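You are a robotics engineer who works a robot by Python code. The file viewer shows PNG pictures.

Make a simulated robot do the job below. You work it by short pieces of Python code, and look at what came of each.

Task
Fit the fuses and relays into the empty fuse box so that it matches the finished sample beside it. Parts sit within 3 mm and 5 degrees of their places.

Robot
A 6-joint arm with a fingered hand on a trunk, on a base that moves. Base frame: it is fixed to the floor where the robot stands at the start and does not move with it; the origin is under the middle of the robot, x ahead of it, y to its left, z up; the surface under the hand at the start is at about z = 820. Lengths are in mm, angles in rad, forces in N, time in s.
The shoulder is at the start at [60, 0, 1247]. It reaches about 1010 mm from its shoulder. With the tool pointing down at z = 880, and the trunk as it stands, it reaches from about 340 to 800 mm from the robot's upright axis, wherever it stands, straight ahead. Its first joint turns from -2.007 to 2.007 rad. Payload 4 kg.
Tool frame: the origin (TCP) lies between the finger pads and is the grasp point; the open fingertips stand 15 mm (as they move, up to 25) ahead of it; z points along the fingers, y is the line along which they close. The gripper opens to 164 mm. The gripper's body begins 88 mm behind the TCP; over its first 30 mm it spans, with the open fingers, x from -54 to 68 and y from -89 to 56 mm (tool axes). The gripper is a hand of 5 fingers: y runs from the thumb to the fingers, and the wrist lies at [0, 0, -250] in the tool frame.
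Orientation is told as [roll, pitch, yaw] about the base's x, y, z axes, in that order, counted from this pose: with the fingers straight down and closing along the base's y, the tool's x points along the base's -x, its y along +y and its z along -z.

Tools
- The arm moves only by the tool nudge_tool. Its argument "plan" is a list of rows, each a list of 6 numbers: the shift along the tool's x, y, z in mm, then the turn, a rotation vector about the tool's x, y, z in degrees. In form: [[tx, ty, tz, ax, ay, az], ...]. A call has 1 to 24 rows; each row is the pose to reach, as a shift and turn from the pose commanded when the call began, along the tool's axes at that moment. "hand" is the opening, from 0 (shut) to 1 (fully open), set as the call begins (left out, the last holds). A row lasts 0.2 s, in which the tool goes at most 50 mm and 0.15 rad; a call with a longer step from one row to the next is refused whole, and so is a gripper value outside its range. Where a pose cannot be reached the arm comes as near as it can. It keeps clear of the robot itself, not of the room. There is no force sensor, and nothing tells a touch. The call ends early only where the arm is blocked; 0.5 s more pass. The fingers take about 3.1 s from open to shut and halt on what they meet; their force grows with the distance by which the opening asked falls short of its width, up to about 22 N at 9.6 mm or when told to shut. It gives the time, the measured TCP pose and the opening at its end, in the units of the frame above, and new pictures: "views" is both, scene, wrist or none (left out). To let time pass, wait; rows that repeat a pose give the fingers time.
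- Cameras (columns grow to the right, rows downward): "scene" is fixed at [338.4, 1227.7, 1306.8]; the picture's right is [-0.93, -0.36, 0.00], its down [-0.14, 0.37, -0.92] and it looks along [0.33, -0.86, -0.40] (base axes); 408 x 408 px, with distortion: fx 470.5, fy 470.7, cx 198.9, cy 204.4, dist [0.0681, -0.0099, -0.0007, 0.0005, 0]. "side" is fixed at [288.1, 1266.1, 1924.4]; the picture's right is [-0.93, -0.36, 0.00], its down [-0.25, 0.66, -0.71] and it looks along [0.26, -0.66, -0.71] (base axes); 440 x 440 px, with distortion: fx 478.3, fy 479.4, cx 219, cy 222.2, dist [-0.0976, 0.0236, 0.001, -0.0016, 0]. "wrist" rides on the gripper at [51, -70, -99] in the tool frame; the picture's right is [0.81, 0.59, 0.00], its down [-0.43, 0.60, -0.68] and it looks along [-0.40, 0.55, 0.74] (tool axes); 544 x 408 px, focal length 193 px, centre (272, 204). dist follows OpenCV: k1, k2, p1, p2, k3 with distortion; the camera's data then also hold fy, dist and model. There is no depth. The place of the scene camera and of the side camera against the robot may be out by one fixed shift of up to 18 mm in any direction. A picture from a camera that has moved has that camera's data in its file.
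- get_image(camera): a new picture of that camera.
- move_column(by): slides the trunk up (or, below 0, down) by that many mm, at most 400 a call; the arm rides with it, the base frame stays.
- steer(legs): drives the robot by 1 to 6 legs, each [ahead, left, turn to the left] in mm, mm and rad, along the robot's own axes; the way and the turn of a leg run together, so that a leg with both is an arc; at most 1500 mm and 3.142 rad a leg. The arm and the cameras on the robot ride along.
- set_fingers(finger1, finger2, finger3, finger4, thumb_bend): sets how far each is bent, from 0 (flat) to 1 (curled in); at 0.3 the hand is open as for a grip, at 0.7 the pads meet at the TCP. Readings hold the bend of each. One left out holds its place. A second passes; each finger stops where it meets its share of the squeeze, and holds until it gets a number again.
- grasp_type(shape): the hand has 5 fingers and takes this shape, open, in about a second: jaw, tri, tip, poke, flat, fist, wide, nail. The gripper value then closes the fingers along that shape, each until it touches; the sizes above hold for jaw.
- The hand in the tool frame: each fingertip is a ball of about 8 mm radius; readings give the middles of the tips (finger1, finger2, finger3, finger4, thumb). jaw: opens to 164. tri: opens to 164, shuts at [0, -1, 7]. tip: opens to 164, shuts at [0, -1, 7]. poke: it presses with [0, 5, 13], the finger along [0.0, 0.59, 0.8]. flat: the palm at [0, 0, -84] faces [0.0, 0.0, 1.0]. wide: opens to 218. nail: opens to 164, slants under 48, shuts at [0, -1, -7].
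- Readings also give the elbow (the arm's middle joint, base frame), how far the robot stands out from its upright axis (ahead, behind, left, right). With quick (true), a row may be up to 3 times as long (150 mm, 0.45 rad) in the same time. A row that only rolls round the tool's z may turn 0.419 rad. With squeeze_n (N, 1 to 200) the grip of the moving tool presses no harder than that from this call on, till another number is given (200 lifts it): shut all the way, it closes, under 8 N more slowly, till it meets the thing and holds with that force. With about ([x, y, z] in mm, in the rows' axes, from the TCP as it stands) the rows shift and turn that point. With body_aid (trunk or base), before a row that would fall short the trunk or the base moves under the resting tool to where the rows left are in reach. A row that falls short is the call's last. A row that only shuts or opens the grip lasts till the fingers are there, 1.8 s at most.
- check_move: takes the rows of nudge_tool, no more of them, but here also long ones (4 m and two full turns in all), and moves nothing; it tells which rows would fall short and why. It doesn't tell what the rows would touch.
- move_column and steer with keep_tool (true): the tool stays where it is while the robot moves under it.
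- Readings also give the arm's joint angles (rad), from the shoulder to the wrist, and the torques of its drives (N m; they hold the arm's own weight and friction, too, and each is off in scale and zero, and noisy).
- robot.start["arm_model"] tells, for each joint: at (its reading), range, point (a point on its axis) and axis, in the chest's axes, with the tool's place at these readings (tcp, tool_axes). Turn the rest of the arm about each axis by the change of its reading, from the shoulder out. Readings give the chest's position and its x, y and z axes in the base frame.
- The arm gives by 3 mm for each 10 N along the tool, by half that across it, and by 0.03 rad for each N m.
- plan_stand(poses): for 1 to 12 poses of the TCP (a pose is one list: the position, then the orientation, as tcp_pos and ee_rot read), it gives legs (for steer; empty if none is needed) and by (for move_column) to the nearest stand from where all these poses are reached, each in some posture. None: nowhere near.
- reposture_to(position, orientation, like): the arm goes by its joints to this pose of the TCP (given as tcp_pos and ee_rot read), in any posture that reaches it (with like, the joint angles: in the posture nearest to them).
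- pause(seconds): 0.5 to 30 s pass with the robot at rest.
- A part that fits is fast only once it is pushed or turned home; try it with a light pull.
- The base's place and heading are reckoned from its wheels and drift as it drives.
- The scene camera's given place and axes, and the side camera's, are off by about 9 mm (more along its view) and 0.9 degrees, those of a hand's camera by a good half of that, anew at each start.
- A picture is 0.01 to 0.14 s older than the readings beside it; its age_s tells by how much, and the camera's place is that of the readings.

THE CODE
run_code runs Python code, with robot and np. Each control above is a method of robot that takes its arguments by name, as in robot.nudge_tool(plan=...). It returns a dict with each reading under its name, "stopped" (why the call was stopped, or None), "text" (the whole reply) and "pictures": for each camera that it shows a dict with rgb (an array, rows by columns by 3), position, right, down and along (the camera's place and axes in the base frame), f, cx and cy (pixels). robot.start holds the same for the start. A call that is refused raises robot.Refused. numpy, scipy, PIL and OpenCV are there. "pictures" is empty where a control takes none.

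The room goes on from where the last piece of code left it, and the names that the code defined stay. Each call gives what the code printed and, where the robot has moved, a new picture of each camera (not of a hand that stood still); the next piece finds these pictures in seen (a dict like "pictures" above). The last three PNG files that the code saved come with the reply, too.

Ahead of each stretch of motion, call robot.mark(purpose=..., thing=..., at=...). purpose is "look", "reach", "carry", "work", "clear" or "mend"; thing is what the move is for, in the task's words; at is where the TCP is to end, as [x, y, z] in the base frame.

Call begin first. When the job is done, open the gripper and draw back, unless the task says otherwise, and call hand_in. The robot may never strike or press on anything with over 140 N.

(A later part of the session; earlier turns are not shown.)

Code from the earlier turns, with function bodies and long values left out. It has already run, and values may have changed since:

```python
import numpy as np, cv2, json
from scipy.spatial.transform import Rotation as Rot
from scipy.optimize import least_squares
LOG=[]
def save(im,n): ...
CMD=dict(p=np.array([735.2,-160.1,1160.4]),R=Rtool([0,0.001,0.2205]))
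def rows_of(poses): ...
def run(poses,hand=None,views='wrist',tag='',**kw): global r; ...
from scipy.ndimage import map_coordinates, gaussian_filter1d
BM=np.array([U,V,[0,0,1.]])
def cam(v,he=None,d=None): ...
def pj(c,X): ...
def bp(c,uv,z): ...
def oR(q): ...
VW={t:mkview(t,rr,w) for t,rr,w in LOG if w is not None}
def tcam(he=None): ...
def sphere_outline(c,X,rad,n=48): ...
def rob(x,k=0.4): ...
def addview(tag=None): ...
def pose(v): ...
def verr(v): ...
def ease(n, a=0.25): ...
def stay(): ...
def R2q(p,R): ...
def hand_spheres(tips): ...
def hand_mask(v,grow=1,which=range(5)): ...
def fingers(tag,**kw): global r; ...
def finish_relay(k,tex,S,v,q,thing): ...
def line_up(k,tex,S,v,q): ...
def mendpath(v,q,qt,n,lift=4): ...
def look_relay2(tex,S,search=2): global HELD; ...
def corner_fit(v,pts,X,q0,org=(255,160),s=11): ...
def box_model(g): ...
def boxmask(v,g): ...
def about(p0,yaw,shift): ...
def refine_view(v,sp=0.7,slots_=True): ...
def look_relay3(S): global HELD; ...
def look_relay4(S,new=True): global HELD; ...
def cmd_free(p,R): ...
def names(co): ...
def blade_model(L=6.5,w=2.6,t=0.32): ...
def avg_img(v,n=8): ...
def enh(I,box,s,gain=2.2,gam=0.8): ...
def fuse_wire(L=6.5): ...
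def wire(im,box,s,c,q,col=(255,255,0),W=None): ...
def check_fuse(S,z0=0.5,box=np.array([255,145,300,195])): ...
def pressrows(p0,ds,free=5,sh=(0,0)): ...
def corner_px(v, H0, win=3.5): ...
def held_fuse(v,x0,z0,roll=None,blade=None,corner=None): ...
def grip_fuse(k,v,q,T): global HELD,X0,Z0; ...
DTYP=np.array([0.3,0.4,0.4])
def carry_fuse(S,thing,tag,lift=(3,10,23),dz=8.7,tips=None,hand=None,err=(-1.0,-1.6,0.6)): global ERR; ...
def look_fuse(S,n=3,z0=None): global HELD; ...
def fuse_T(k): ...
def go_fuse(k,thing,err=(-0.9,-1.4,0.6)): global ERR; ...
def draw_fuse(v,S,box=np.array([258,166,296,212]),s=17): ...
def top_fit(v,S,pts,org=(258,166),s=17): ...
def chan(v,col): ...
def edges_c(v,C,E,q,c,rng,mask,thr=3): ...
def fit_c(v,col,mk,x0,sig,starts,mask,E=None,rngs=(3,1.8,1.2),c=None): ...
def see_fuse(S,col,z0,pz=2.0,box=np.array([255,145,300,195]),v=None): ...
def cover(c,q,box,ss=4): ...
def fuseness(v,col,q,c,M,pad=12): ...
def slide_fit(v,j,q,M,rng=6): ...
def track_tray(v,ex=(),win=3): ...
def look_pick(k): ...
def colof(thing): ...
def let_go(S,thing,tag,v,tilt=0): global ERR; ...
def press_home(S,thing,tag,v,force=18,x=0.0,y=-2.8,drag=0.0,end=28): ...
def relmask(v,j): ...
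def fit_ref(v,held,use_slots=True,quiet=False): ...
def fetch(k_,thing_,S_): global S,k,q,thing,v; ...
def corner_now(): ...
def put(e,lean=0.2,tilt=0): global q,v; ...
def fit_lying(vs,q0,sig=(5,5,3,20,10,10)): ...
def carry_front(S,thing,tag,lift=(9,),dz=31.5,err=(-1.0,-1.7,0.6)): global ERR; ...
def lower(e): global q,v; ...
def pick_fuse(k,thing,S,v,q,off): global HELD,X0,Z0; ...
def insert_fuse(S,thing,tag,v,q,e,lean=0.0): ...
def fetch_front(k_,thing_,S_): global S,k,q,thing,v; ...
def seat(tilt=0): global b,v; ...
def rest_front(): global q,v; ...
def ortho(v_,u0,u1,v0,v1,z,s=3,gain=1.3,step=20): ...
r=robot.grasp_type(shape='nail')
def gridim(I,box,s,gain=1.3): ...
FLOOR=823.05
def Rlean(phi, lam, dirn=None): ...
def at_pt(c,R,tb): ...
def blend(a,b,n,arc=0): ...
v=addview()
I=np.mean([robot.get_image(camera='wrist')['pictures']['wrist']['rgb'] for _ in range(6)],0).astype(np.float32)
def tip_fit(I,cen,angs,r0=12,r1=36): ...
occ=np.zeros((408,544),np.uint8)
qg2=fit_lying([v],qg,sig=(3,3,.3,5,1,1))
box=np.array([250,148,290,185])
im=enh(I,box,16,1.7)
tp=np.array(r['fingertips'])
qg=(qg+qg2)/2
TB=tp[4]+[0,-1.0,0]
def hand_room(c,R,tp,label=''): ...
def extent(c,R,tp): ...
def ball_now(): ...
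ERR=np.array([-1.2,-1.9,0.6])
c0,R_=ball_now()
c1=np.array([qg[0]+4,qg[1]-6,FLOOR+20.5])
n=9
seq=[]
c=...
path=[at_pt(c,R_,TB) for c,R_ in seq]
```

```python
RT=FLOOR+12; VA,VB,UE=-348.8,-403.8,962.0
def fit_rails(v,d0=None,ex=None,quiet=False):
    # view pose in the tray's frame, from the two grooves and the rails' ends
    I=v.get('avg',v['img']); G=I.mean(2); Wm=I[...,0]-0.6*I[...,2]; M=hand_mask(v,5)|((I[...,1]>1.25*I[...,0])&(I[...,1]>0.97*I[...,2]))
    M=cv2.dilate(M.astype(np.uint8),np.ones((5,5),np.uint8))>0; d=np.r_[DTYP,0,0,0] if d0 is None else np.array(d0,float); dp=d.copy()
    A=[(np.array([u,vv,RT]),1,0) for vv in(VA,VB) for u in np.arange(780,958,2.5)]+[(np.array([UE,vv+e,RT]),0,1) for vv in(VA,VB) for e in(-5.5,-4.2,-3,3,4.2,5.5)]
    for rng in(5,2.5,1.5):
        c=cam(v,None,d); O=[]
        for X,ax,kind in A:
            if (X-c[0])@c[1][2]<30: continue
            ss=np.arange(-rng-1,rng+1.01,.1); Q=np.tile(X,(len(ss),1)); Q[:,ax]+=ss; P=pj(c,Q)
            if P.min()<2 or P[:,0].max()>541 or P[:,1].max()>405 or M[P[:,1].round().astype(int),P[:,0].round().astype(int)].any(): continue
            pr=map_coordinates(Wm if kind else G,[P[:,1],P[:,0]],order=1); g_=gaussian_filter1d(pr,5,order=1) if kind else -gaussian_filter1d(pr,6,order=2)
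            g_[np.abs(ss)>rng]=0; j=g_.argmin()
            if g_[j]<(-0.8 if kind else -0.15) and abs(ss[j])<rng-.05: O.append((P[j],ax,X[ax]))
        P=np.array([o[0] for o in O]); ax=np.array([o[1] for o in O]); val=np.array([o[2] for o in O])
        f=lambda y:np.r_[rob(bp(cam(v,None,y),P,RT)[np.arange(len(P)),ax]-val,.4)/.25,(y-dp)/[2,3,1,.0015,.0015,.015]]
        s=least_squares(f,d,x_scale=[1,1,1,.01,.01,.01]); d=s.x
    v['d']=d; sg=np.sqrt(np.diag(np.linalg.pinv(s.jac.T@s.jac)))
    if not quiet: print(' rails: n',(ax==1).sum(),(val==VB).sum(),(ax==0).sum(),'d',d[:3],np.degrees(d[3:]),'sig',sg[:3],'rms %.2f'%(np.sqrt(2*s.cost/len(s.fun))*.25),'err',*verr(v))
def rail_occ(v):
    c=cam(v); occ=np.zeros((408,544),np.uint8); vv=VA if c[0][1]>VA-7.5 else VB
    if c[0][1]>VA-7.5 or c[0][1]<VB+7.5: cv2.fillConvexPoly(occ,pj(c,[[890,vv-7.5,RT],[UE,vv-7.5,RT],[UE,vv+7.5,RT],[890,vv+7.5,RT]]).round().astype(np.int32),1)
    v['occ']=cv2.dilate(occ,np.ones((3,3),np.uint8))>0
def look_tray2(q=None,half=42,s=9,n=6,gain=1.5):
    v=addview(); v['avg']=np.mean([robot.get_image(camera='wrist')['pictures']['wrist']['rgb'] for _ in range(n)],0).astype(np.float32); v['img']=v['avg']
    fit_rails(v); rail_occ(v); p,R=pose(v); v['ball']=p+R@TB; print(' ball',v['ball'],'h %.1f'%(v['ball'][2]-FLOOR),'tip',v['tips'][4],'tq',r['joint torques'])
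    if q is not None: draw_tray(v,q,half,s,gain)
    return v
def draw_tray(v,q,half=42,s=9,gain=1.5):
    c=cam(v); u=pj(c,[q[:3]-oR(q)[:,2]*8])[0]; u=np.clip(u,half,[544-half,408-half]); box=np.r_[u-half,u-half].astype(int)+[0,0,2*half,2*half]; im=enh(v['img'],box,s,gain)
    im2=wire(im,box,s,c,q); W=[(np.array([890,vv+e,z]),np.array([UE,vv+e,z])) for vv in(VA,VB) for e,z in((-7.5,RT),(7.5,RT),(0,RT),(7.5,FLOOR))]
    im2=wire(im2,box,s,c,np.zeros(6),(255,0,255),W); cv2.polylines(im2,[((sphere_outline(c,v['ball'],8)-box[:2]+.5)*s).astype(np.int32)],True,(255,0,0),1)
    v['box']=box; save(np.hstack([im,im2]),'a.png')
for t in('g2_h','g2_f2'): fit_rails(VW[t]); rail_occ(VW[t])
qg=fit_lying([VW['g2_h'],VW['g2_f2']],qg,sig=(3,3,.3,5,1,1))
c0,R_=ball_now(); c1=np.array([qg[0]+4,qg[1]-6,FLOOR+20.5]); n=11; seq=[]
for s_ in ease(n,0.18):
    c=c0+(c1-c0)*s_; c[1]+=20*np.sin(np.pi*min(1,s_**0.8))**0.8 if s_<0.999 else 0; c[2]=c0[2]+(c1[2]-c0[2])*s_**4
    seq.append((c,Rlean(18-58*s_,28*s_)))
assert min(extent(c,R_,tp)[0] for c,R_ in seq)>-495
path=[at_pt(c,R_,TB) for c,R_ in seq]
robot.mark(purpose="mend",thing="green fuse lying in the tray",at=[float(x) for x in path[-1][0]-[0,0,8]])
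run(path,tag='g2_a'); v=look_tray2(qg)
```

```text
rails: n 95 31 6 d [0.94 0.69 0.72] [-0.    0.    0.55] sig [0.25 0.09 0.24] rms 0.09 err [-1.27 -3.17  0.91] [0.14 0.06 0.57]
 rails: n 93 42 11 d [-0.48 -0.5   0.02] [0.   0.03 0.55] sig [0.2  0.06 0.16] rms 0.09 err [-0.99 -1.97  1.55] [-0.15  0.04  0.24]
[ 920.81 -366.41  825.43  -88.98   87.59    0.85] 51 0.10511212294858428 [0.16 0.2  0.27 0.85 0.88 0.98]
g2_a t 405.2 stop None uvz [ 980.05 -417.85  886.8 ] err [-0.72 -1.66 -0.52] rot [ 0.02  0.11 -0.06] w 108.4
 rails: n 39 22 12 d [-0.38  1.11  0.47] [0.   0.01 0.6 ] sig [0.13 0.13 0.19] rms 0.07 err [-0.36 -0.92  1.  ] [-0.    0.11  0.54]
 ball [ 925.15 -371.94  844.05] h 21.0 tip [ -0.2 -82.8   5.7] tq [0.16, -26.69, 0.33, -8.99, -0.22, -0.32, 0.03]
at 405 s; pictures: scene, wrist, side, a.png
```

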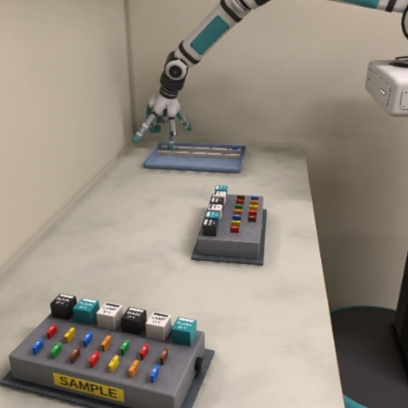

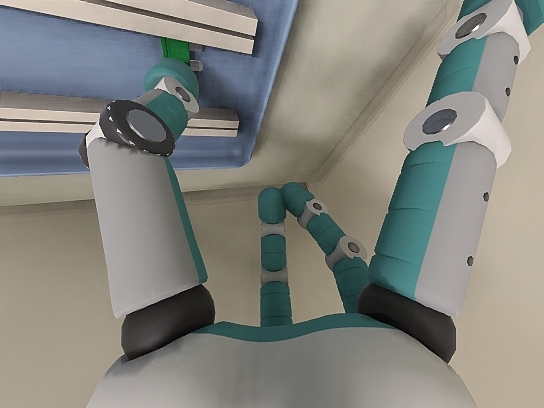

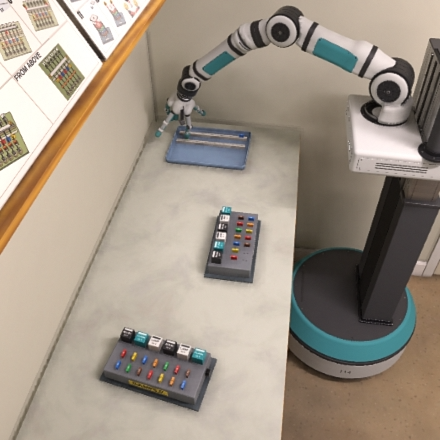

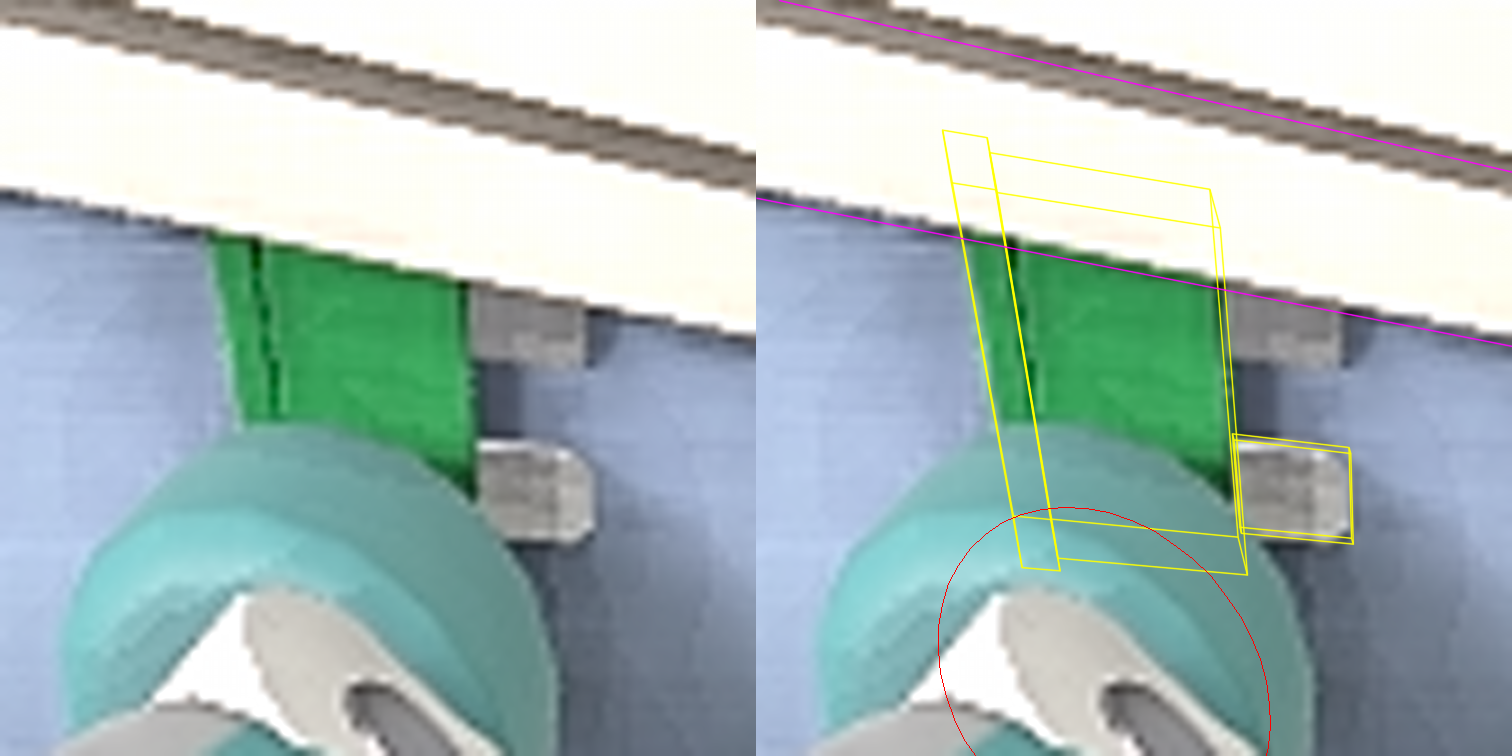

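```python
ERR=verr(v)[0].copy(); c0=v['ball'].copy(); print(ball_now()[0],c0)
ERR+=c0-ball_now()[0]
seq=[(np.array([c0[0],c0[1]-0.3,FLOOR+h]),Rlean(-40,28)) for h in(15.5,12.5,11.4)]
for s_ in ease(13,0.13):
    w_=min(1,s_*1.25); seq.append((np.array([c0[0],c0[1]-0.3+(-380.0-c0[1]+0.3)*w_,FLOOR+11.4]),Rlean(-40-90*s_,28)))
print(min(extent(c,R_,tp)[0] for c,R_ in seq))
path=[at_pt(c,R_,TB) for c,R_ in seq]; print(robot.check_move(plan=rows_of(path))['text'][:60])
robot.mark(purpose="mend",thing="green fuse: turn it toward the rail",at=[float(x) for x in path[-1][0]])
run(path,tag='g2_tw')
Rz=Rot.from_euler('z',-90,degrees=True).as_matrix(); qt=R2q(Rz@(qg[:3]-c0)*[1,1,0]+[c0[0],-380,qg[2]],Rz@oR(qg)); print(qt)
v=look_tray2(qt)
```

```text
[ 925.66 -371.42  843.95] [ 925.15 -371.94  844.05]
-491.1229234439273
every row is in reach
fingertips at the last pose, as now be
g2_tw t 408.9 stop None uvz [ 880.72 -435.92  880.1 ] err [ 0.39 -2.59  2.38] rot [ 0.44 -0.52  0.09] w 106.8
[ 930.68 -375.67  825.43 -178.98   87.59    0.85]
 rails: n 85 72 0 d [0.3  1.38 0.45] [0.   0.   0.58] sig [2.   0.09 0.19] rms 0.08 err [-0.19 -0.91  3.84] [ 0.5  -0.49  0.73]
 ball [ 925.5  -378.52  838.05] h 15.0 tip [ -0.3 -78.5   7.8] tq [-0.44, -24.07, 0.43, -8.02, -0.3, 0.33, 0.03]
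at 409 s; pictures: scene, wrist, side, a.png
```

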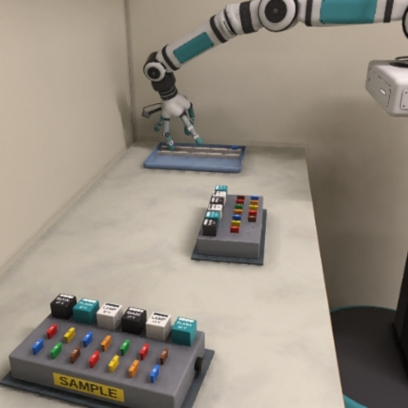

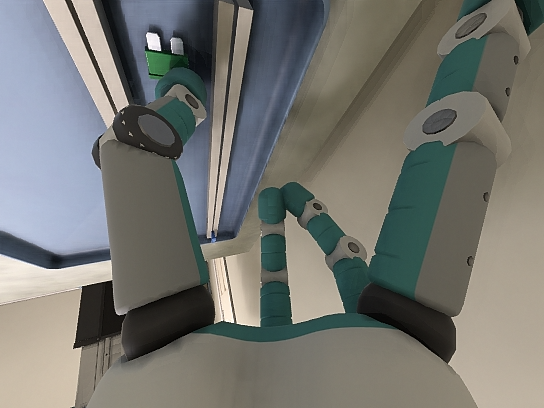

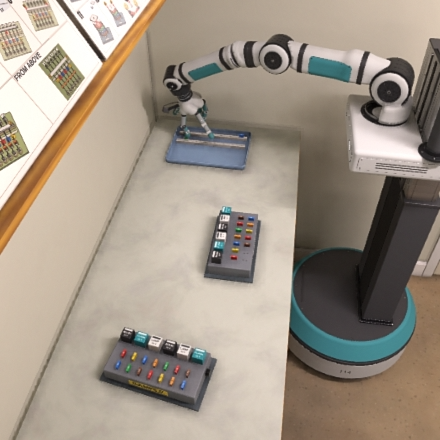

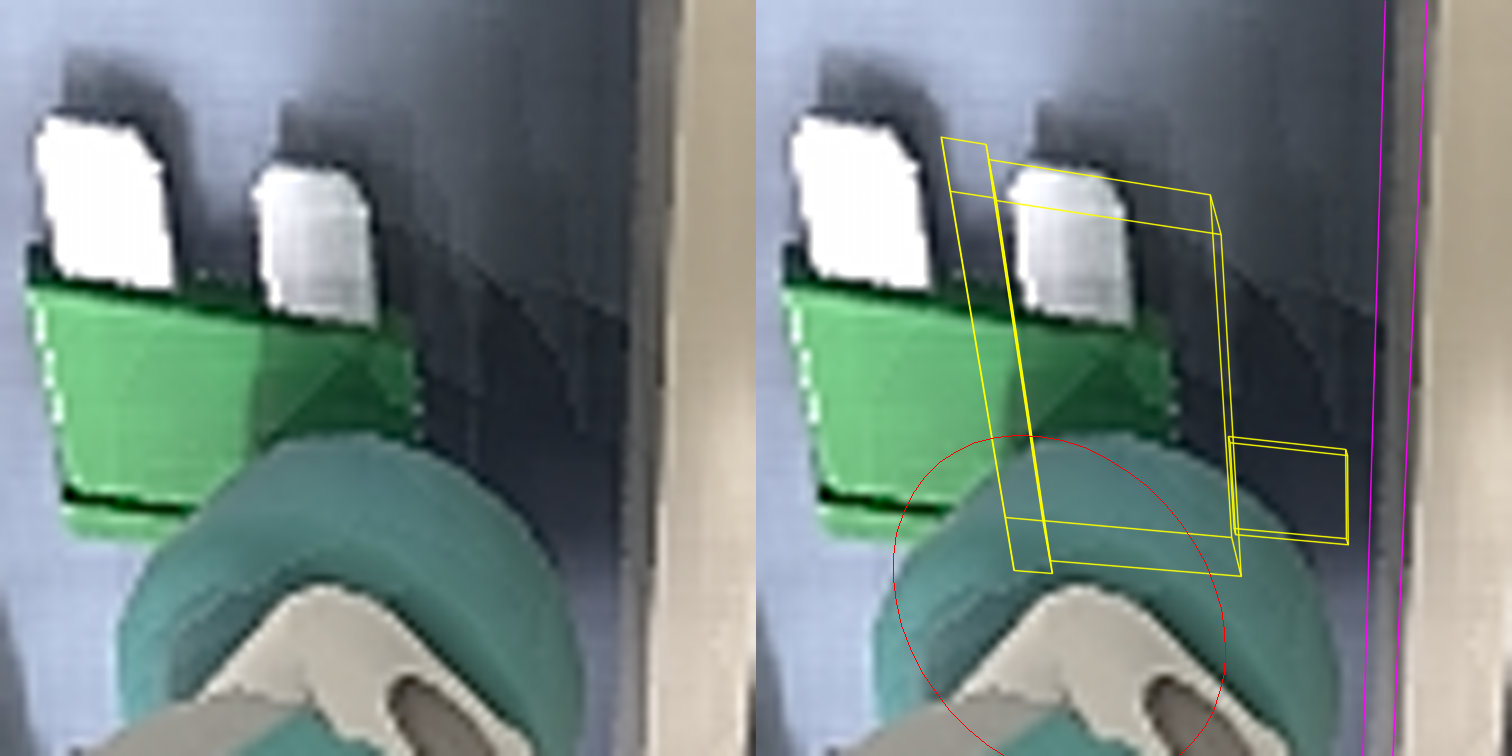

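```python
def thumb_mask(v,R=12.5):
    m=np.zeros((408,544),np.uint8); cv2.fillConvexPoly(m,sphere_outline(tcam(),v['tips'][4]+[0,0,-2],R).round().astype(np.int32),1); return m>0
v['occ']=v['occ']|thumb_mask(v)
q1=fit_lying([v],qg+[0,-6,0,0,0,0],sig=(5,5,.3,15,1,1)); q1=fit_lying([v],q1,sig=(5,5,.3,15,1,1))
p,R=pose(v); v['ball']=p+R@v['tips'][4]; print('tip centre',v['ball'],v['ball'][2]-FLOOR,'in fuse',oR(q1).T@(v['ball']-q1[:3]))
draw_tray(v,q1)
print(r['joint torques'],LOG[-2][1]['joint torques'])
```

```text
[ 920.13 -372.41  825.44  -90.91   87.59    0.84] 28 0.1011960695917372 [0.17 5.   0.3  1.16 1.   1.  ]
[ 920.14 -372.41  825.44  -90.98   87.59    0.84] 26 0.08782169291871578 [0.17 5.   0.3  1.19 1.   1.  ]
tip centre [ 921.83 -382.85  838.62] 15.56900805337807 in fuse [10.3  13.35 -1.22]
[-0.44, -24.07, 0.43, -8.02, -0.3, 0.33, 0.03] [0.16, -26.69, 0.33, -8.99, -0.22, -0.32, 0.03]
at 409 s; pictures: a.png
```

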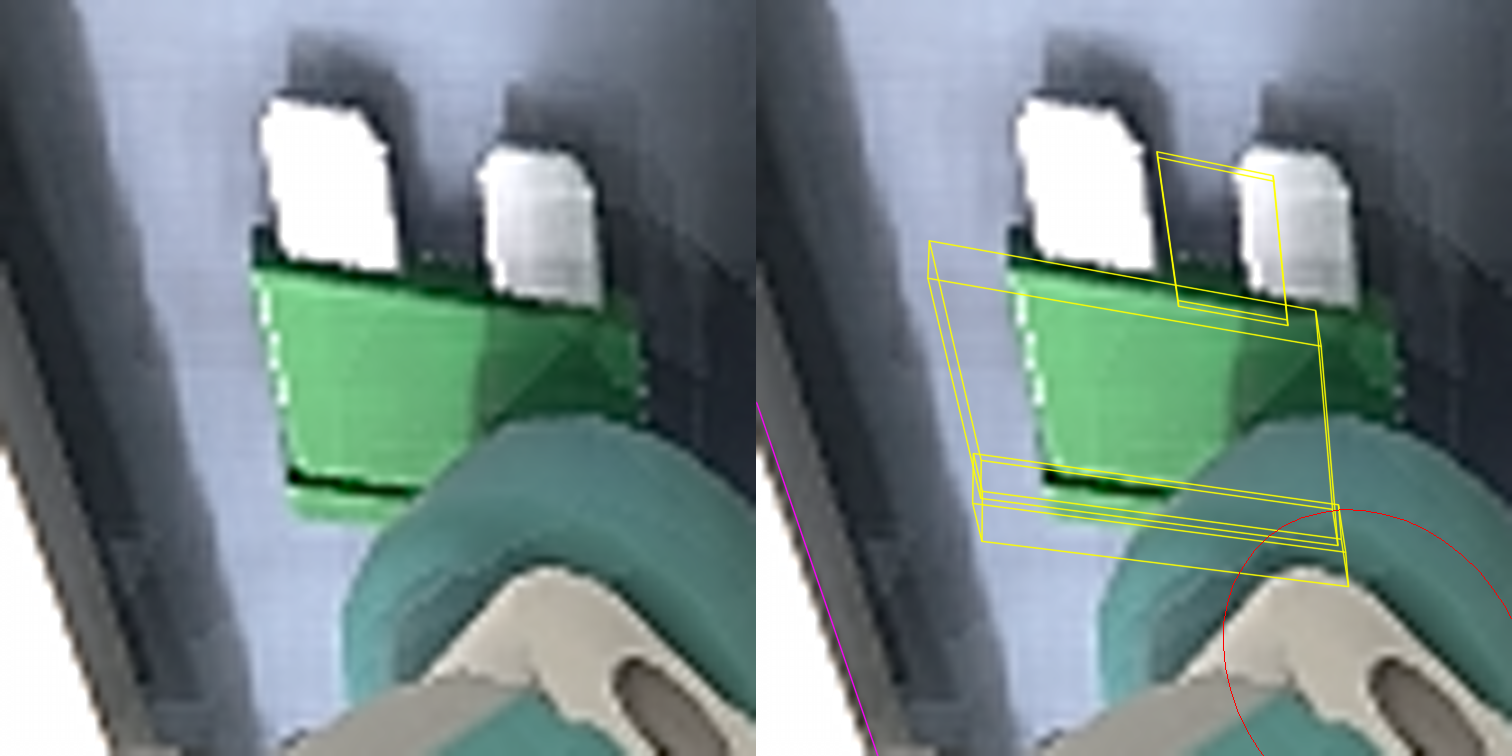

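```python
q1=fit_lying([v],q1+[0,-3.8,0,0,0,0],sig=(5,5,.3,15,1,1))
print('tip centre',v['ball'],v['ball'][2]-FLOOR,'in fuse',oR(q1).T@(v['ball']-q1[:3]))
draw_tray(v,q1)
I=v['avg']; T_=None
x,e,pts=tip_fit(I,(180,93),list(range(30,170,8))); print(x,np.abs(e).max())
```

```text
[ 920.32 -376.22  825.52  -89.66   87.74    0.94] 40 0.10007753458808952 [0.15 0.11 0.28 1.02 0.98 0.99]
tip centre [ 921.83 -382.85  838.62] 15.56900805337807 in fuse [ 6.5  13.21 -0.88]
[  13.45 -111.55  100.56] 0.0738609812734552
at 409 s; pictures: a.png
```

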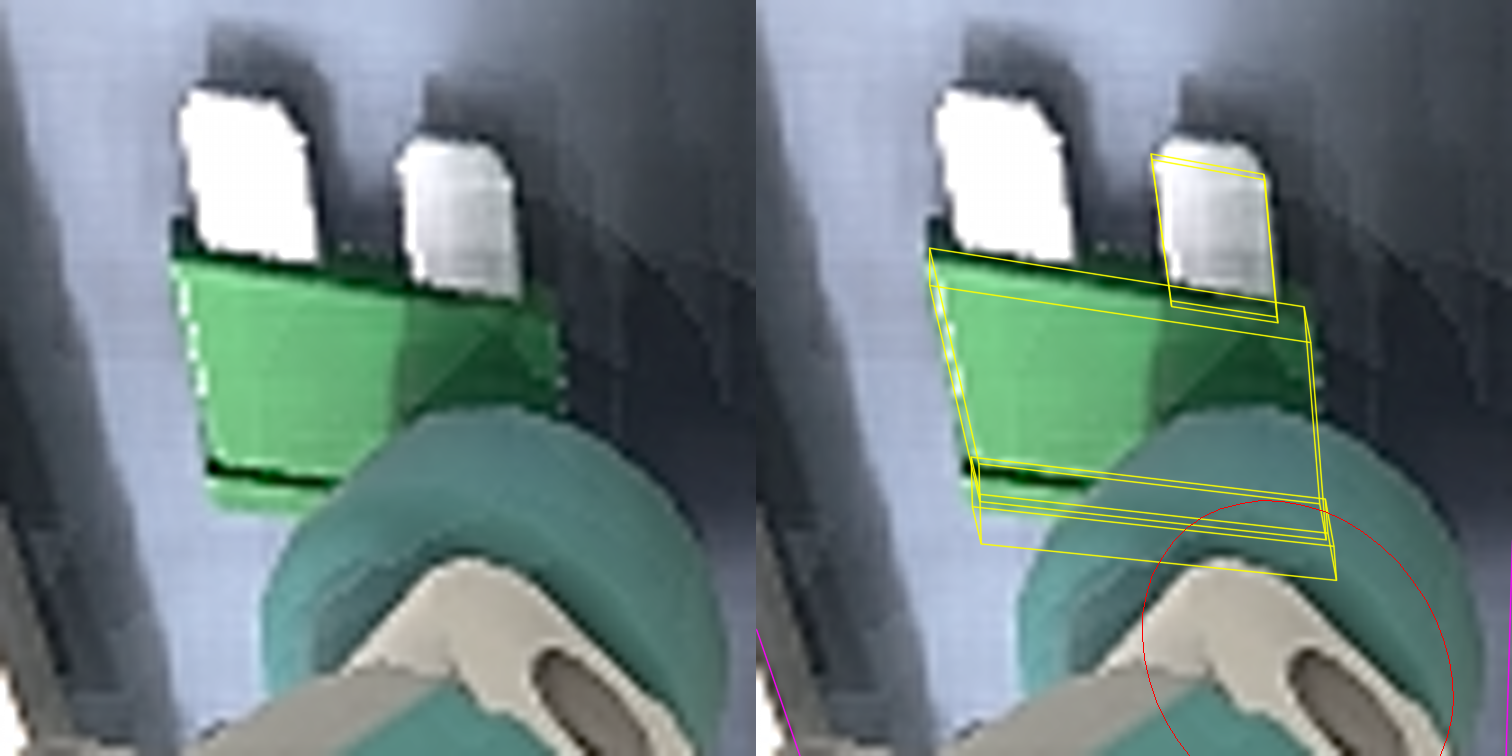

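```python
qg=q1.copy()
from scipy.optimize import minimize
def push_sim(path,yaws,com=7.0,mu=0.6,rb=6.3,muw=0.5,pts=None,x0=(0,0,0),rec=False):
    # planar quasi-static push; fuse frame: a along the axis from the cap top, l to its left; start: a=+u
    pts=np.array([[1.5,9.3],[1.5,-9.3],[12.4,8.9],[12.4,-8.9]]) if pts is None else pts
    wa=(12.4-com)/(12.4-1.5); c2=((pts[:2]-[com,0])**2).sum(1).mean()*wa+((pts[2:]-[com,0])**2).sum(1).mean()*(1-wa)
    x=np.array(x0,float); out=[]; Rm=lambda t:np.array([[np.cos(t),-np.sin(t)],[np.sin(t),np.cos(t)]]); pp=lambda r_:np.array([-r_[1],r_[0]])
    G=x[:2]+Rm(x[2])@[com,0]; t=x[2]; Wm=np.diag([1,1,1/c2])
    for k_ in range(1,len(path)):
        for sub in range(12):
            b0=path[k_-1]+(path[k_]-path[k_-1])*sub/12; db=(path[k_]-path[k_-1])/12; dy=np.radians(yaws[k_]-yaws[k_-1])/12; R_=Rm(t)
            bl=R_.T@(b0-G)+[com,0]; cl=np.array([np.clip(bl[0],0,12.4),np.clip(bl[1],-9.3,9.3)]); dist=np.linalg.norm(cl-bl); C=[]
            if dist>1e-6:
                n_=R_@(cl-bl)/dist; C.append((R_@(cl-[com,0]),n_,dist-rb,db+dy*pp(n_*rb),mu))
            for cr in([18.9,7.4],[18.9,-7.4],[12.4,-8.9],[0,-9.3],[0,9.3]):
                r_=R_@(np.array(cr)-[com,0]); y=(G+r_)[1]
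                if y<-19: C.append((r_,np.array([0,1.]),y+20.1,np.zeros(2),muw))
            dq=np.zeros(3); lam=np.zeros((len(C),2))
            for it in range(25):
                for j,(r_,n_,gap,vb,m_) in enumerate(C):
                    Jn=np.r_[n_,pp(r_)@n_]; tt=pp(n_); Jt=np.r_[tt,pp(r_)@tt]
                    l=max(0,lam[j,0]-(Jn@dq-vb@n_+gap)/(Jn@Wm@Jn)); dq+=Wm@Jn*(l-lam[j,0]); lam[j,0]=l
                    l=np.clip(lam[j,1]-(Jt@dq-vb@tt)/(Jt@Wm@Jt),-m_*lam[j,0],m_*lam[j,0]); dq+=Wm@Jt*(l-lam[j,1]); lam[j,1]=l
            G=G+dq[:2]; t+=dq[2]
        out.append(np.r_[G-Rm(t)@[com,0],np.degrees(t),Rm(t).T@(path[k_]-G)+[com,0]])
    return np.array(out)
def stroke(x,n=12):
    l0,L,d0,d1=x; s_=(np.arange(n)+.5)/n; dirs=np.radians(d0+(d1-d0)*s_)
    P=np.vstack([[-7.5,l0],[-6.3,l0],np.array([-6.3,l0])+np.cumsum(np.c_[np.cos(dirs),np.sin(dirs)],0)*L/n]); return P,np.r_[0,0,-90*np.arange(1,n+1)/n]
for x in[(7,36,25,-30),(7,42,20,-25),(7.5,40,10,-15),(7.5,45,10,-20),(7.5,45,0,-5)]:
    P,Y=stroke(x); print(x,'ball end',P[-1].round(1),'max v',P[:,1].max().round(1))
    for mu in(0.3,0.6,1.0):
        o=push_sim(P,Y,mu=mu); print('   mu',mu,'half',o[6].round(1),'end',o[-1].round(1))
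```

```text
(7, 36, 25, -30) ball end [28.3  5.5] max v 10.5
   mu 0.3 half [ 11.4   0.4 -37.8  -6.3   7.8] end [ 27.2  -0.9 -87.1  -6.3   1.4]
   mu 0.6 half [ 11.4   0.4 -37.8  -6.3   7.8] end [ 26.7  -0.7 -85.4  -6.1   2.1]
   mu 1.0 half [ 11.4   0.4 -37.8  -6.3   7.8] end [ 26.7  -0.7 -85.4  -6.1   2.1]
(7, 42, 20, -25) ball end [34.6  5.2] max v 10.2
   mu 0.3 half [ 13.8   0.7 -44.9  -6.3   7.1] end [ 27.7  -1.1 -89.5  -6.3   7. ]
   mu 0.6 half [ 13.8   0.7 -45.   -6.3   7. ] end [ 27.4  -1.1 -89.6  -6.3   7.2]
   mu 1.0 half [ 13.8   0.7 -45.   -6.3   7. ] end [ 27.3  -1.1 -89.6  -6.3   7.3]
(7.5, 40, 10, -15) ball end [33.3  5.8] max v 8.9
   mu 0.3 half [ 13.2  -1.1 -41.6  -6.3   7.7] end [ 28.4  -0.8 -86.8  -6.3   5.3]
   mu 0.6 half [ 13.1  -1.3 -41.6  -6.3   7.9] end [ 28.4  -0.8 -86.8  -6.3   5.4]
   mu 1.0 half [ 13.1  -1.3 -41.6  -6.3   7.9] end [ 28.4  -0.8 -86.8  -6.3   5.3]
(7.5, 45, 10, -20) ball end [38.   3.6] max v 8.8
   mu 0.3 half [ 15.1  -1.  -47.6  -6.3   7.2] end [ 29.4  -1.1 -89.   -4.6   8.7]
   mu 0.6 half [ 15.   -1.  -47.7  -6.3   7.2] end [ 29.3  -1.1 -89.1  -4.6   8.8]
   mu 1.0 half [ 15.   -1.  -47.7  -6.3   7.2] end [ 29.3  -1.1 -89.1  -4.6   8.8]
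(7.5, 45, 0, -5) ball end [38.6  5.5] max v 7.5
   mu 0.3 half [ 16.6  -1.2 -47.4  -6.3   5.2] end [ 30.6  -1.  -88.4  -6.3   8.2]
   mu 0.6 half [ 16.4  -1.1 -48.1  -6.2   5.3] end [ 30.2  -1.  -88.4  -6.3   8.6]
   mu 1.0 half [ 16.   -1.3 -46.9  -5.9   5.8] end [ 30.3  -1.  -88.4  -6.3   8.5]
at 409 s; pictures: none, as the robot has not moved
```

```python
for yaw in(0,0.55,1):
  for x in[(7,44,0,-5),(7,50,0,-10),(7,56,0,-10)]:
    P,Y=stroke(x); print('yaw',yaw,x,'ball end',P[-1].round(1))
    for mu,rb,pts in[(0.3,6.3,None),(0.8,6.3,None),(0.6,9,None),(0.6,6.3,np.array([[3,5.3],[3,-5.3],[10.4,5],[10.4,-5]]))]:
        o=push_sim(P-[rb-6.3,0],Y*yaw,mu=mu,rb=rb,pts=pts); print('   mu',mu,'rb',rb,'half',o[6].round(1),'end',o[-1].round(1))
```

```text
yaw 0 (7, 44, 0, -5) ball end [37.6  5.1]
   mu 0.3 rb 6.3 half [ 18.1  -0.1 -44.2  -6.3   3.1] end [ 34.4  -1.2 -90.1  -6.3   3.2]
   mu 0.8 rb 6.3 half [ 18.7   0.6 -46.   -6.3   2. ] end [ 36.   -1.1 -90.8  -6.2   1.6]
   mu 0.6 rb 9 half [ 19.4   0.2 -41.3  -9.    0.5] end [ 50.6  -1.2 -90.   -6.3 -15.7]
   mu 0.6 rb 6.3 half [ 16.8   0.3 -73.4  -6.3   0.7] end [ 19.9  -0.8 -88.8  -5.5  17.9]
yaw 0 (7, 50, 0, -10) ball end [43.4  2.6]
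   mu 0.3 rb 6.3 half [ 20.4  -0.9 -49.1  -6.3   3.1] end [ 33.9  -1.  -87.8  -3.3   9.7]
   mu 0.8 rb 6.3 half [ 21.5   0.1 -51.8  -6.3   1.3] end [ 35.6  -1.  -87.6  -3.3   8. ]
   mu 0.6 rb 9 half [ 22.4  -0.4 -45.5  -9.   -0.1] end [ 58.1  -1.2 -90.1  -3.8 -17.4]
   mu 0.6 rb 6.3 half [ 19.9  -0.3 -81.1  -6.3  -0.2] end [ 24.1  -0.5 -96.3  -5.2  18.9]
yaw 0 (7, 56, 0, -10) ball end [49.4  2.1]
   mu 0.3 rb 6.3 half [ 24.1  -0.  -59.8  -6.2   0.9] end [ 31.   -1.  -88.7  -2.7  18.5]
   mu 0.8 rb 6.3 half [ 24.3   0.  -58.1  -6.3   0.8] end [ 33.1  -1.  -91.4  -3.6  16.2]
   mu 0.6 rb 9 half [ 25.2  -0.7 -50.   -9.   -0.6] end [ 64.3  -1.2 -90.1  -3.3 -17.6]
   mu 0.6 rb 6.3 half [ 20.6  -0.6 -85.1  -6.3   1.6] end [  26.6    0.1 -105.2   -8.    21.5]
yaw 0.55 (7, 44, 0, -5) ball end [37.6  5.1]
   mu 0.3 rb 6.3 half [ 16.8  -1.3 -44.3  -6.3   4.8] end [ 32.7  -1.2 -90.2  -6.3   4.9]
   mu 0.8 rb 6.3 half [ 16.8  -1.3 -44.9  -6.3   4.8] end [ 32.6  -1.1 -90.7  -6.3   5. ]
   mu 0.6 rb 9 half [ 17.   -1.9 -42.4  -8.6   3.6] end [ 50.6  -1.2 -90.1  -6.2 -15.6]
   mu 0.6 rb 6.3 half [ 16.6   0.2 -69.8  -6.3   1.3] end [ 21.3  -0.8 -89.1  -5.6  16.4]
yaw 0.55 (7, 50, 0, -10) ball end [43.4  2.6]
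   mu 0.3 rb 6.3 half [ 20.6  -0.4 -54.8  -6.3   2. ] end [ 28.9  -1.  -91.3  -4.   14.4]
   mu 0.8 rb 6.3 half [ 20.   -0.5 -53.7  -5.9   2.7] end [ 30.8  -0.8 -81.7  -1.5  13. ]
   mu 0.6 rb 9 half [ 21.5  -0.4 -54.8  -8.3  -0.8] end [ 58.1  -1.2 -90.1  -3.8 -17.4]
   mu 0.6 rb 6.3 half [ 20.4  -0.2 -79.7  -6.3  -0.6] end [ 22.7  -1.2 -89.7  -3.7  20.8]
yaw 0.55 (7, 56, 0, -10) ball end [49.4  2.1]
   mu 0.3 rb 6.3 half [ 24.3   0.2 -64.9  -6.2   0. ] end [ 30.1  -1.1 -90.6  -3.5  19.3]
   mu 0.8 rb 6.3 half [ 23.7   0.1 -63.8  -6.    0.7] end [ 31.2  -1.  -91.4  -3.6  18.1]
   mu 0.6 rb 9 half [ 26.7   0.3 -68.9  -7.9  -5.2] end [ 64.4  -1.2 -90.   -3.3 -17.7]
   mu 0.6 rb 6.3 half [ 21.4  -0.6 -84.5  -6.3   0.9] end [  27.3    0.  -104.4   -7.5   20.9]
yaw 1 (7, 44, 0, -5) ball end [37.6  5.1]
   mu 0.3 rb 6.3 half [ 16.6  -1.5 -44.8  -6.3   5.1] end [ 32.2  -1.2 -90.3  -6.3   5.4]
   mu 0.8 rb 6.3 half [ 16.   -1.6 -44.4  -5.9   5.6] end [ 31.9  -1.1 -90.6  -6.3   5.7]
   mu 0.6 rb 9 half [ 17.   -1.5 -45.6  -8.5   2.7] end [ 50.5  -1.2 -90.2  -6.2 -15.6]
   mu 0.6 rb 6.3 half [ 16.5   0.2 -65.1  -6.1   1.9] end [ 23.3  -0.9 -89.6  -5.9  14.4]
yaw 1 (7, 50, 0, -10) ball end [43.4  2.6]
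   mu 0.3 rb 6.3 half [ 20.7  -0.2 -56.6  -6.3   1.7] end [ 27.7  -0.7 -85.7  -2.1  15.9]
   mu 0.8 rb 6.3 half [ 19.9  -0.3 -55.6  -5.9   2.5] end [ 28.5  -1.1 -90.7  -3.9  14.9]
   mu 0.6 rb 9 half [ 22.   -0.  -59.7  -8.2  -2.2] end [ 58.2  -1.2 -90.   -3.8 -17.4]
   mu 0.6 rb 6.3 half [ 20.6  -0.  -76.7  -6.2  -0.5] end [ 22.9  -1.2 -89.9  -3.8  20.6]
yaw 1 (7, 56, 0, -10) ball end [49.4  2.1]
   mu 0.3 rb 6.3 half [ 24.3   0.2 -66.6  -6.2  -0.2] end [ 29.6  -1.1 -89.7  -3.1  19.9]
   mu 0.8 rb 6.3 half [ 23.7   0.2 -66.   -5.9   0.4] end [ 30.2  -1.1 -91.1  -3.6  19.2]
   mu 0.6 rb 9 half [ 27.4   0.2 -74.5  -7.6  -6.6] end [ 64.4  -1.2 -90.   -3.3 -17.7]
   mu 0.6 rb 6.3 half [ 22.6  -0.5 -83.2  -6.3  -0.2] end [ 25.4  -0.7 -94.2  -4.5  23.7]
at 409 s; pictures: none, as the robot has not moved
```

```python
TB=np.array([-0.2,-82.8-2.5,5.7])   # centre of the thumb tip, unloaded
c0,R_=ball_now(); print(c0-[0,0,FLOOR])
seq=[(c0+[-36*s_,0,0.9*min(1,s_*4)],Rlean(-130,28)) for s_ in ease(6,0.3)]
c1=seq[-1][0]; seq+=[(c1+[0,0,dz],Rlean(-130,28)) for dz in(4,9)]
c2=np.array([qg[0]-36-14,qg[1]+6.5,FLOOR+21.5]); c1=seq[-1][0]
for s_ in ease(7,0.25): seq.append((c1+(c2-c1)*s_+[0,0,2*np.sin(np.pi*s_)],Rlean(-130+40*s_,28-16*s_)))
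print([np.round(extent(c,R_,tp)).tolist() for c,R_ in seq[5:]])
path=[at_pt(c,R_,TB) for c,R_ in seq]
robot.mark(purpose="mend",thing="green fuse: turn it toward the rail",at=[float(x) for x in path[-1][0]])
run(path,tag='g2_dr'); TB=np.array(r['fingertips'][4])+[0,-2.5,0]
v=look_tray2(qg-[36,0,0,0,0,0],half=48,s=8)
```

```text
[ 926.   -378.99   10.7 ]
[[-490.0, 982.0, 38.0], [-490.0, 982.0, 42.0], [-490.0, 982.0, 47.0], [-487.0, 980.0, 47.0], [-487.0, 975.0, 46.0], [-491.0, 982.0, 45.0], [-494.0, 988.0, 43.0], [-496.0, 992.0, 38.0], [-495.0, 995.0, 33.0], [-494.0, 996.0, 31.0]]
g2_dr t 412.3 stop None uvz [ 869.14 -454.24  867.6 ] err [-2.25 -3.69  0.84] rot [-0.15  0.17  0.04] w 108.5
 rails: n 90 49 3 d [1.17 1.93 0.42] [ 0.   -0.02  0.52] sig [0.17 0.07 0.18] rms 0.06 err [-1.29 -1.65  1.85] [-0.24  0.26  0.61]
 ball [ 868.91 -369.85  844.5 ] h 21.4 tip [ -0.2 -83.1   6.1] tq [0.78, -25.98, 0.47, -8.56, -0.16, 0.07, -0.02]
at 412 s; pictures: scene, wrist, side, a.png
```

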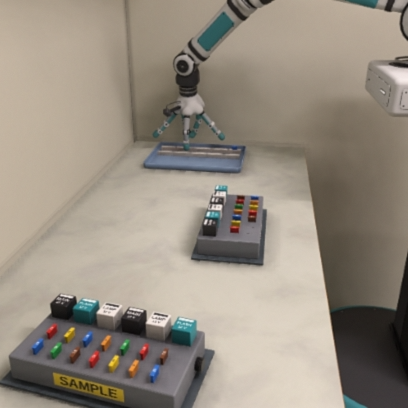

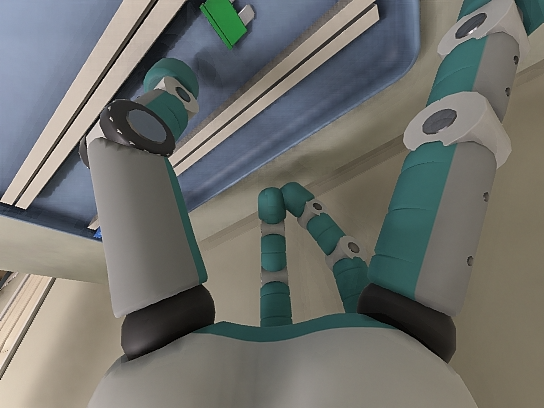

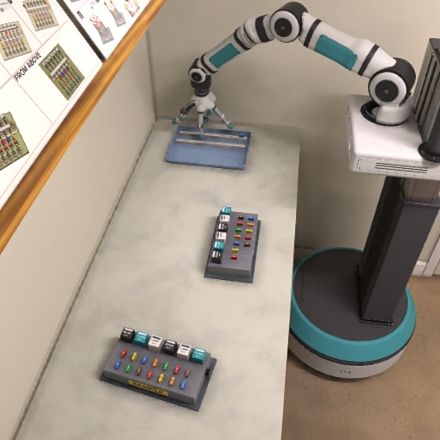

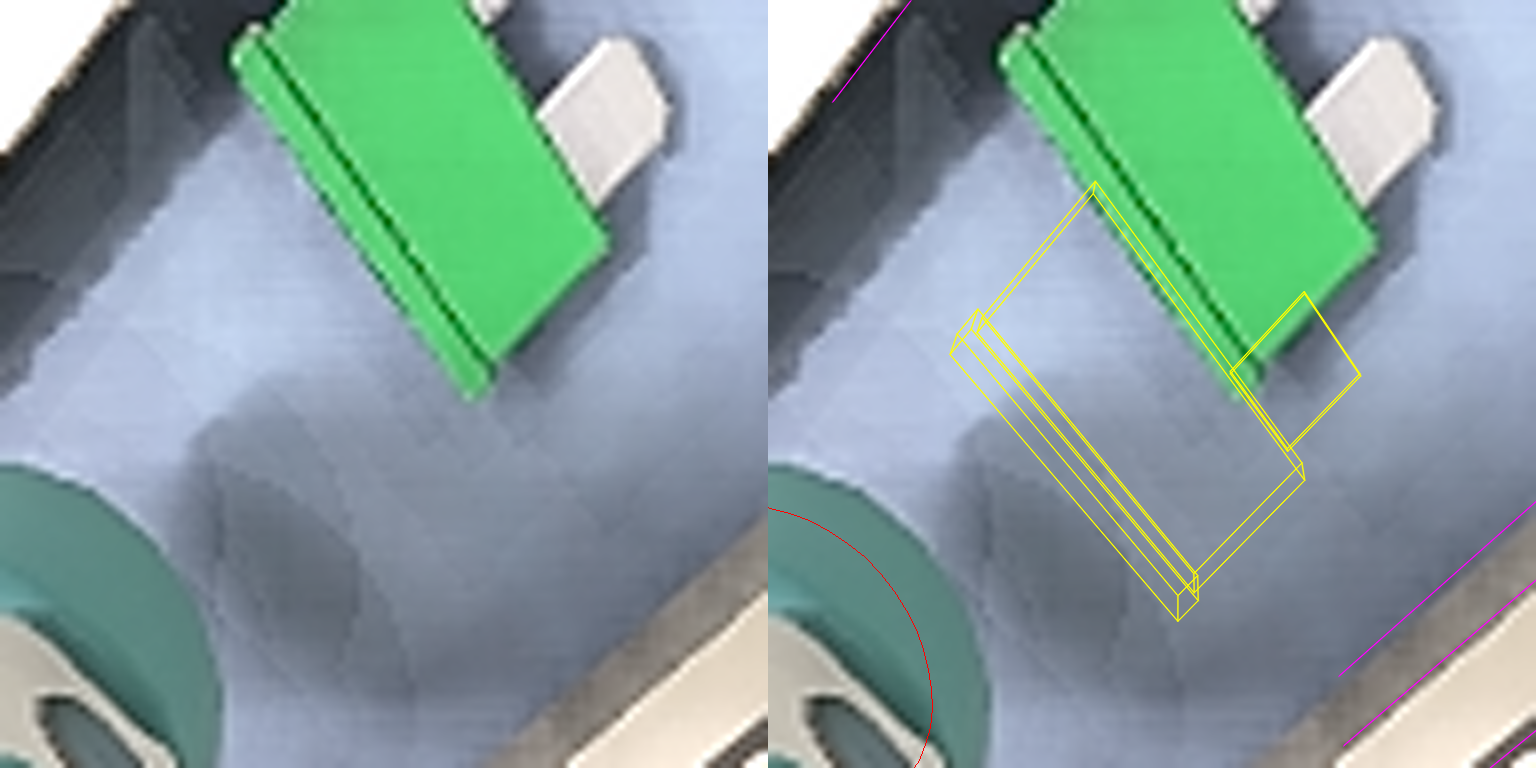

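```python
c=cam(v); u0=v['box'][:2]
cs=bp(c,[u0+np.array([238,55])/8-.5,u0+np.array([472,402])/8-.5],FLOOR+4.9); print(cs)
q1=qg.copy(); q1[:2]=cs.mean(0)[:2]; q1[3]=np.degrees(np.arctan2(*(cs[1]-cs[0])[[1,0]])); q1=fit_lying([v],q1,sig=(5,5,.3,15,1,1)); draw_tray(v,q1,48,8); qg=q1.copy()
x0=(0,qg[1]+376.3,np.radians(qg[3]+90)); print(x0)
for l0,l1,L in[(7.3,7.3,44),(7.5,7.5,52),(7.5,5,52),(7.5,7.5,60)]:
    P=np.c_[np.linspace(-8,-6.3+L,15),np.linspace(l0,l1,15)]; print(l0,l1,L)
    for mu,rb in[(0.3,6.3),(0.8,6.3),(0.6,9)]:
        o=push_sim(P-[rb-6.3,0],np.zeros(15),mu=mu,rb=rb,x0=x0); print('   mu',mu,'rb',rb,'half',o[6].round(1),'end',o[-1].round(1))
```

```text
[[ 897.38 -360.45  827.95]
 [ 896.72 -379.17  827.95]]
[ 896.43 -369.82  825.38  -91.48   86.47    1.13] 75 0.11880643508913483 [0.05 0.07 0.28 0.76 0.73 0.99]
(0, np.float64(6.476442485424002), np.float64(-0.025906433218418616))
7.3 7.3 44
   mu 0.3 rb 6.3 half [21.1  6.5 -8.1 -6.3 -0.1] end [ 44.    6.5 -15.9  -6.3  -0.9]
   mu 0.8 rb 6.3 half [21.1  6.5 -8.1 -6.3 -0.1] end [ 44.    6.5 -15.9  -6.3  -0.9]
   mu 0.6 rb 9 half [21.1  6.5 -6.6 -9.  -0.2] end [ 44.    6.5 -10.8  -9.   -0.9]
7.5 7.5 52
   mu 0.3 rb 6.3 half [ 25.1   6.5 -11.2  -6.3  -0.2] end [ 52.    6.2 -22.6  -6.3  -1.3]
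   mu 0.8 rb 6.3 half [ 25.1   6.5 -11.2  -6.3  -0.2] end [ 52.1   6.4 -22.9  -6.3  -1.5]
   mu 0.6 rb 9 half [25.1  6.5 -8.9 -9.  -0.4] end [ 52.    6.5 -14.7  -9.   -1.3]
7.5 5 52
   mu 0.3 rb 6.3 half [25.1  5.3 -7.5 -6.3  0.1] end [ 52.    4.  -14.7  -6.3  -0.7]
   mu 0.8 rb 6.3 half [25.1  5.3 -7.5 -6.3  0.1] end [ 52.    4.  -14.7  -6.3  -0.7]
   mu 0.6 rb 9 half [25.1  5.3 -5.8 -9.   0. ] end [52.   4.1 -9.2 -9.  -0.5]
7.5 7.5 60
   mu 0.3 rb 6.3 half [ 29.1   6.5 -12.8  -6.3  -0.4] end [ 59.8   5.7 -26.   -6.3  -1. ]
   mu 0.8 rb 6.3 half [ 29.1   6.5 -12.8  -6.3  -0.4] end [ 60.2   6.4 -26.7  -6.3  -1.9]
   mu 0.6 rb 9 half [29.1  6.5 -9.9 -9.  -0.5] end [ 60.1   6.5 -16.1  -9.   -1.5]
at 412 s; pictures: a.png
```

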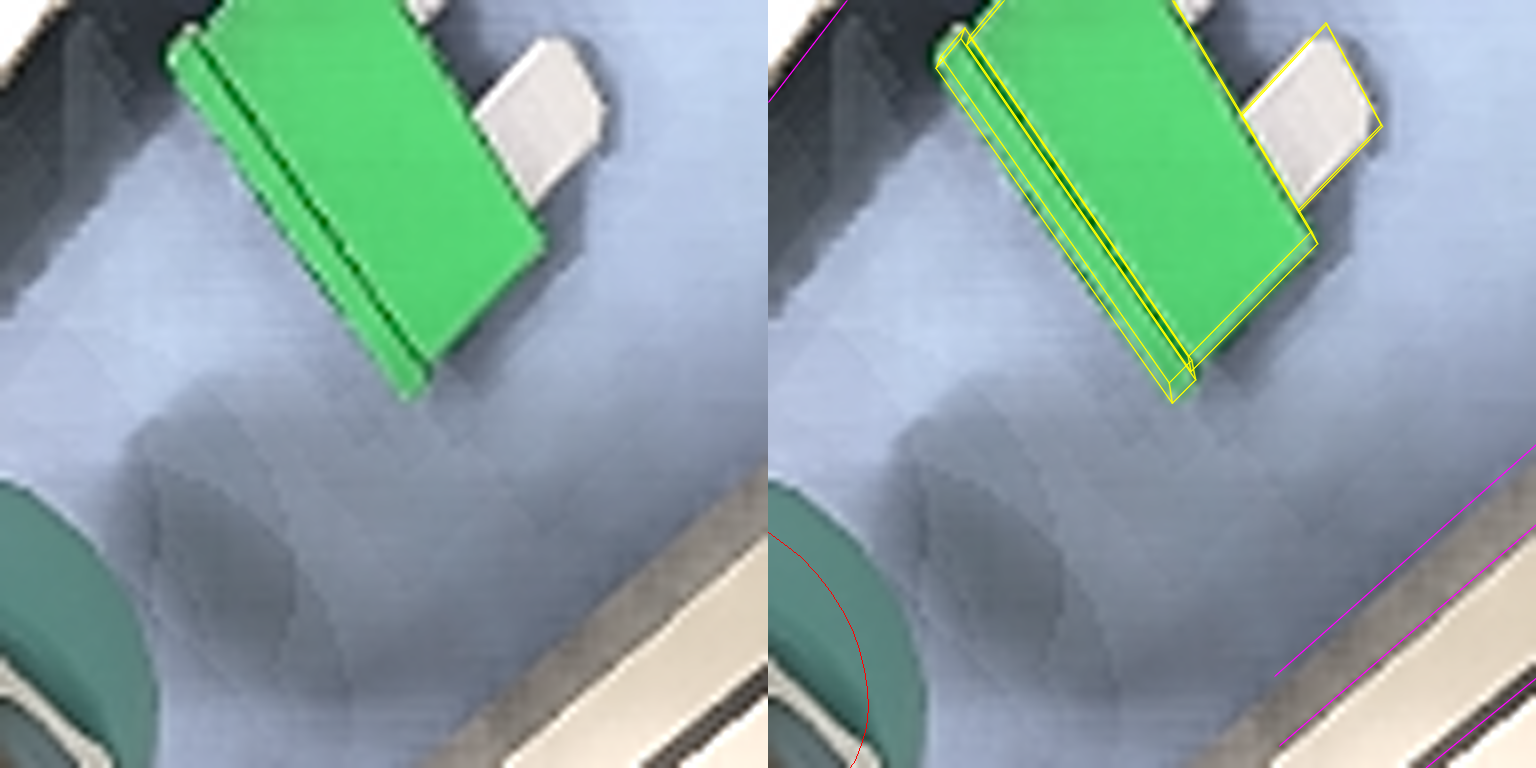

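```python
def sync(v):
    global ERR
    ERR=ERR+v['ball']-ball_now()[0]
sync(v); c0=v['ball']; R12=Rlean(-90,12); m=np.array([qg[0]+7,qg[1]-0.5,FLOOR]); dd=np.array([-14,-6.8,0])
pts=[c0+(m+[0,0,21]-c0)*s_ for s_ in(0.25,0.7)]+[m+[0,0,h] for h in(19.5,15,12.3)]+[m+[0,0,12.2]+dd*s_ for s_ in(0.1,0.35,0.65,0.9,1.0)]+[m+dd+[0,0,h] for h in(14.5,19)]
c2=np.array([qg[0]+dd[0]-14,-369.8,FLOOR+19]); pts+=[pts[-1]+(c2-pts[-1])*s_+[0,0,1.5*(s_<1)] for s_ in(0.3,0.8,1)]
print(min(extent(c,R12,tp)[0] for c in pts))
path=[at_pt(c,R12,TB) for c in pts]
robot.mark(purpose="mend",thing="green fuse: turn it toward the rail",at=[float(x) for x in path[-1][0]])
run(path,tag='g2_dr2'); TB=np.array(r['fingertips'][4])+[0,-2.5,0]
v=look_tray2(); q1=fit_lying([v],qg+np.r_[dd,0,0,0],sig=(5,5,.3,15,1,1)); draw_tray(v,q1,48,8)
```

```text
-501.9913913414496
g2_dr2 t 415.7 stop None uvz [ 868.17 -453.1   864.8 ] err [-2.74 -2.6   0.49] rot [-0.15 -0.17 -0.13] w 108.4
 rails: n 90 49 3 d [1.03 0.9  1.58] [ 0.01 -0.01  0.56] sig [0.17 0.07 0.18] rms 0.06 err [-1.23 -1.7   2.52] [-0.16 -0.14  0.5 ]
 ball [ 868.82 -369.81  842.83] h 19.8 tip [ -0.2 -83.1   6.1] tq [0.4, -25.23, 0.16, -9.03, -0.15, 0.1, -0.05]
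[ 883.34 -376.54  825.03  -87.81   84.07    1.26] 76 0.21485730460899466 [0.06 0.06 0.26 0.82 0.82 0.99]
at 416 s; pictures: scene, wrist, side, a.png
```

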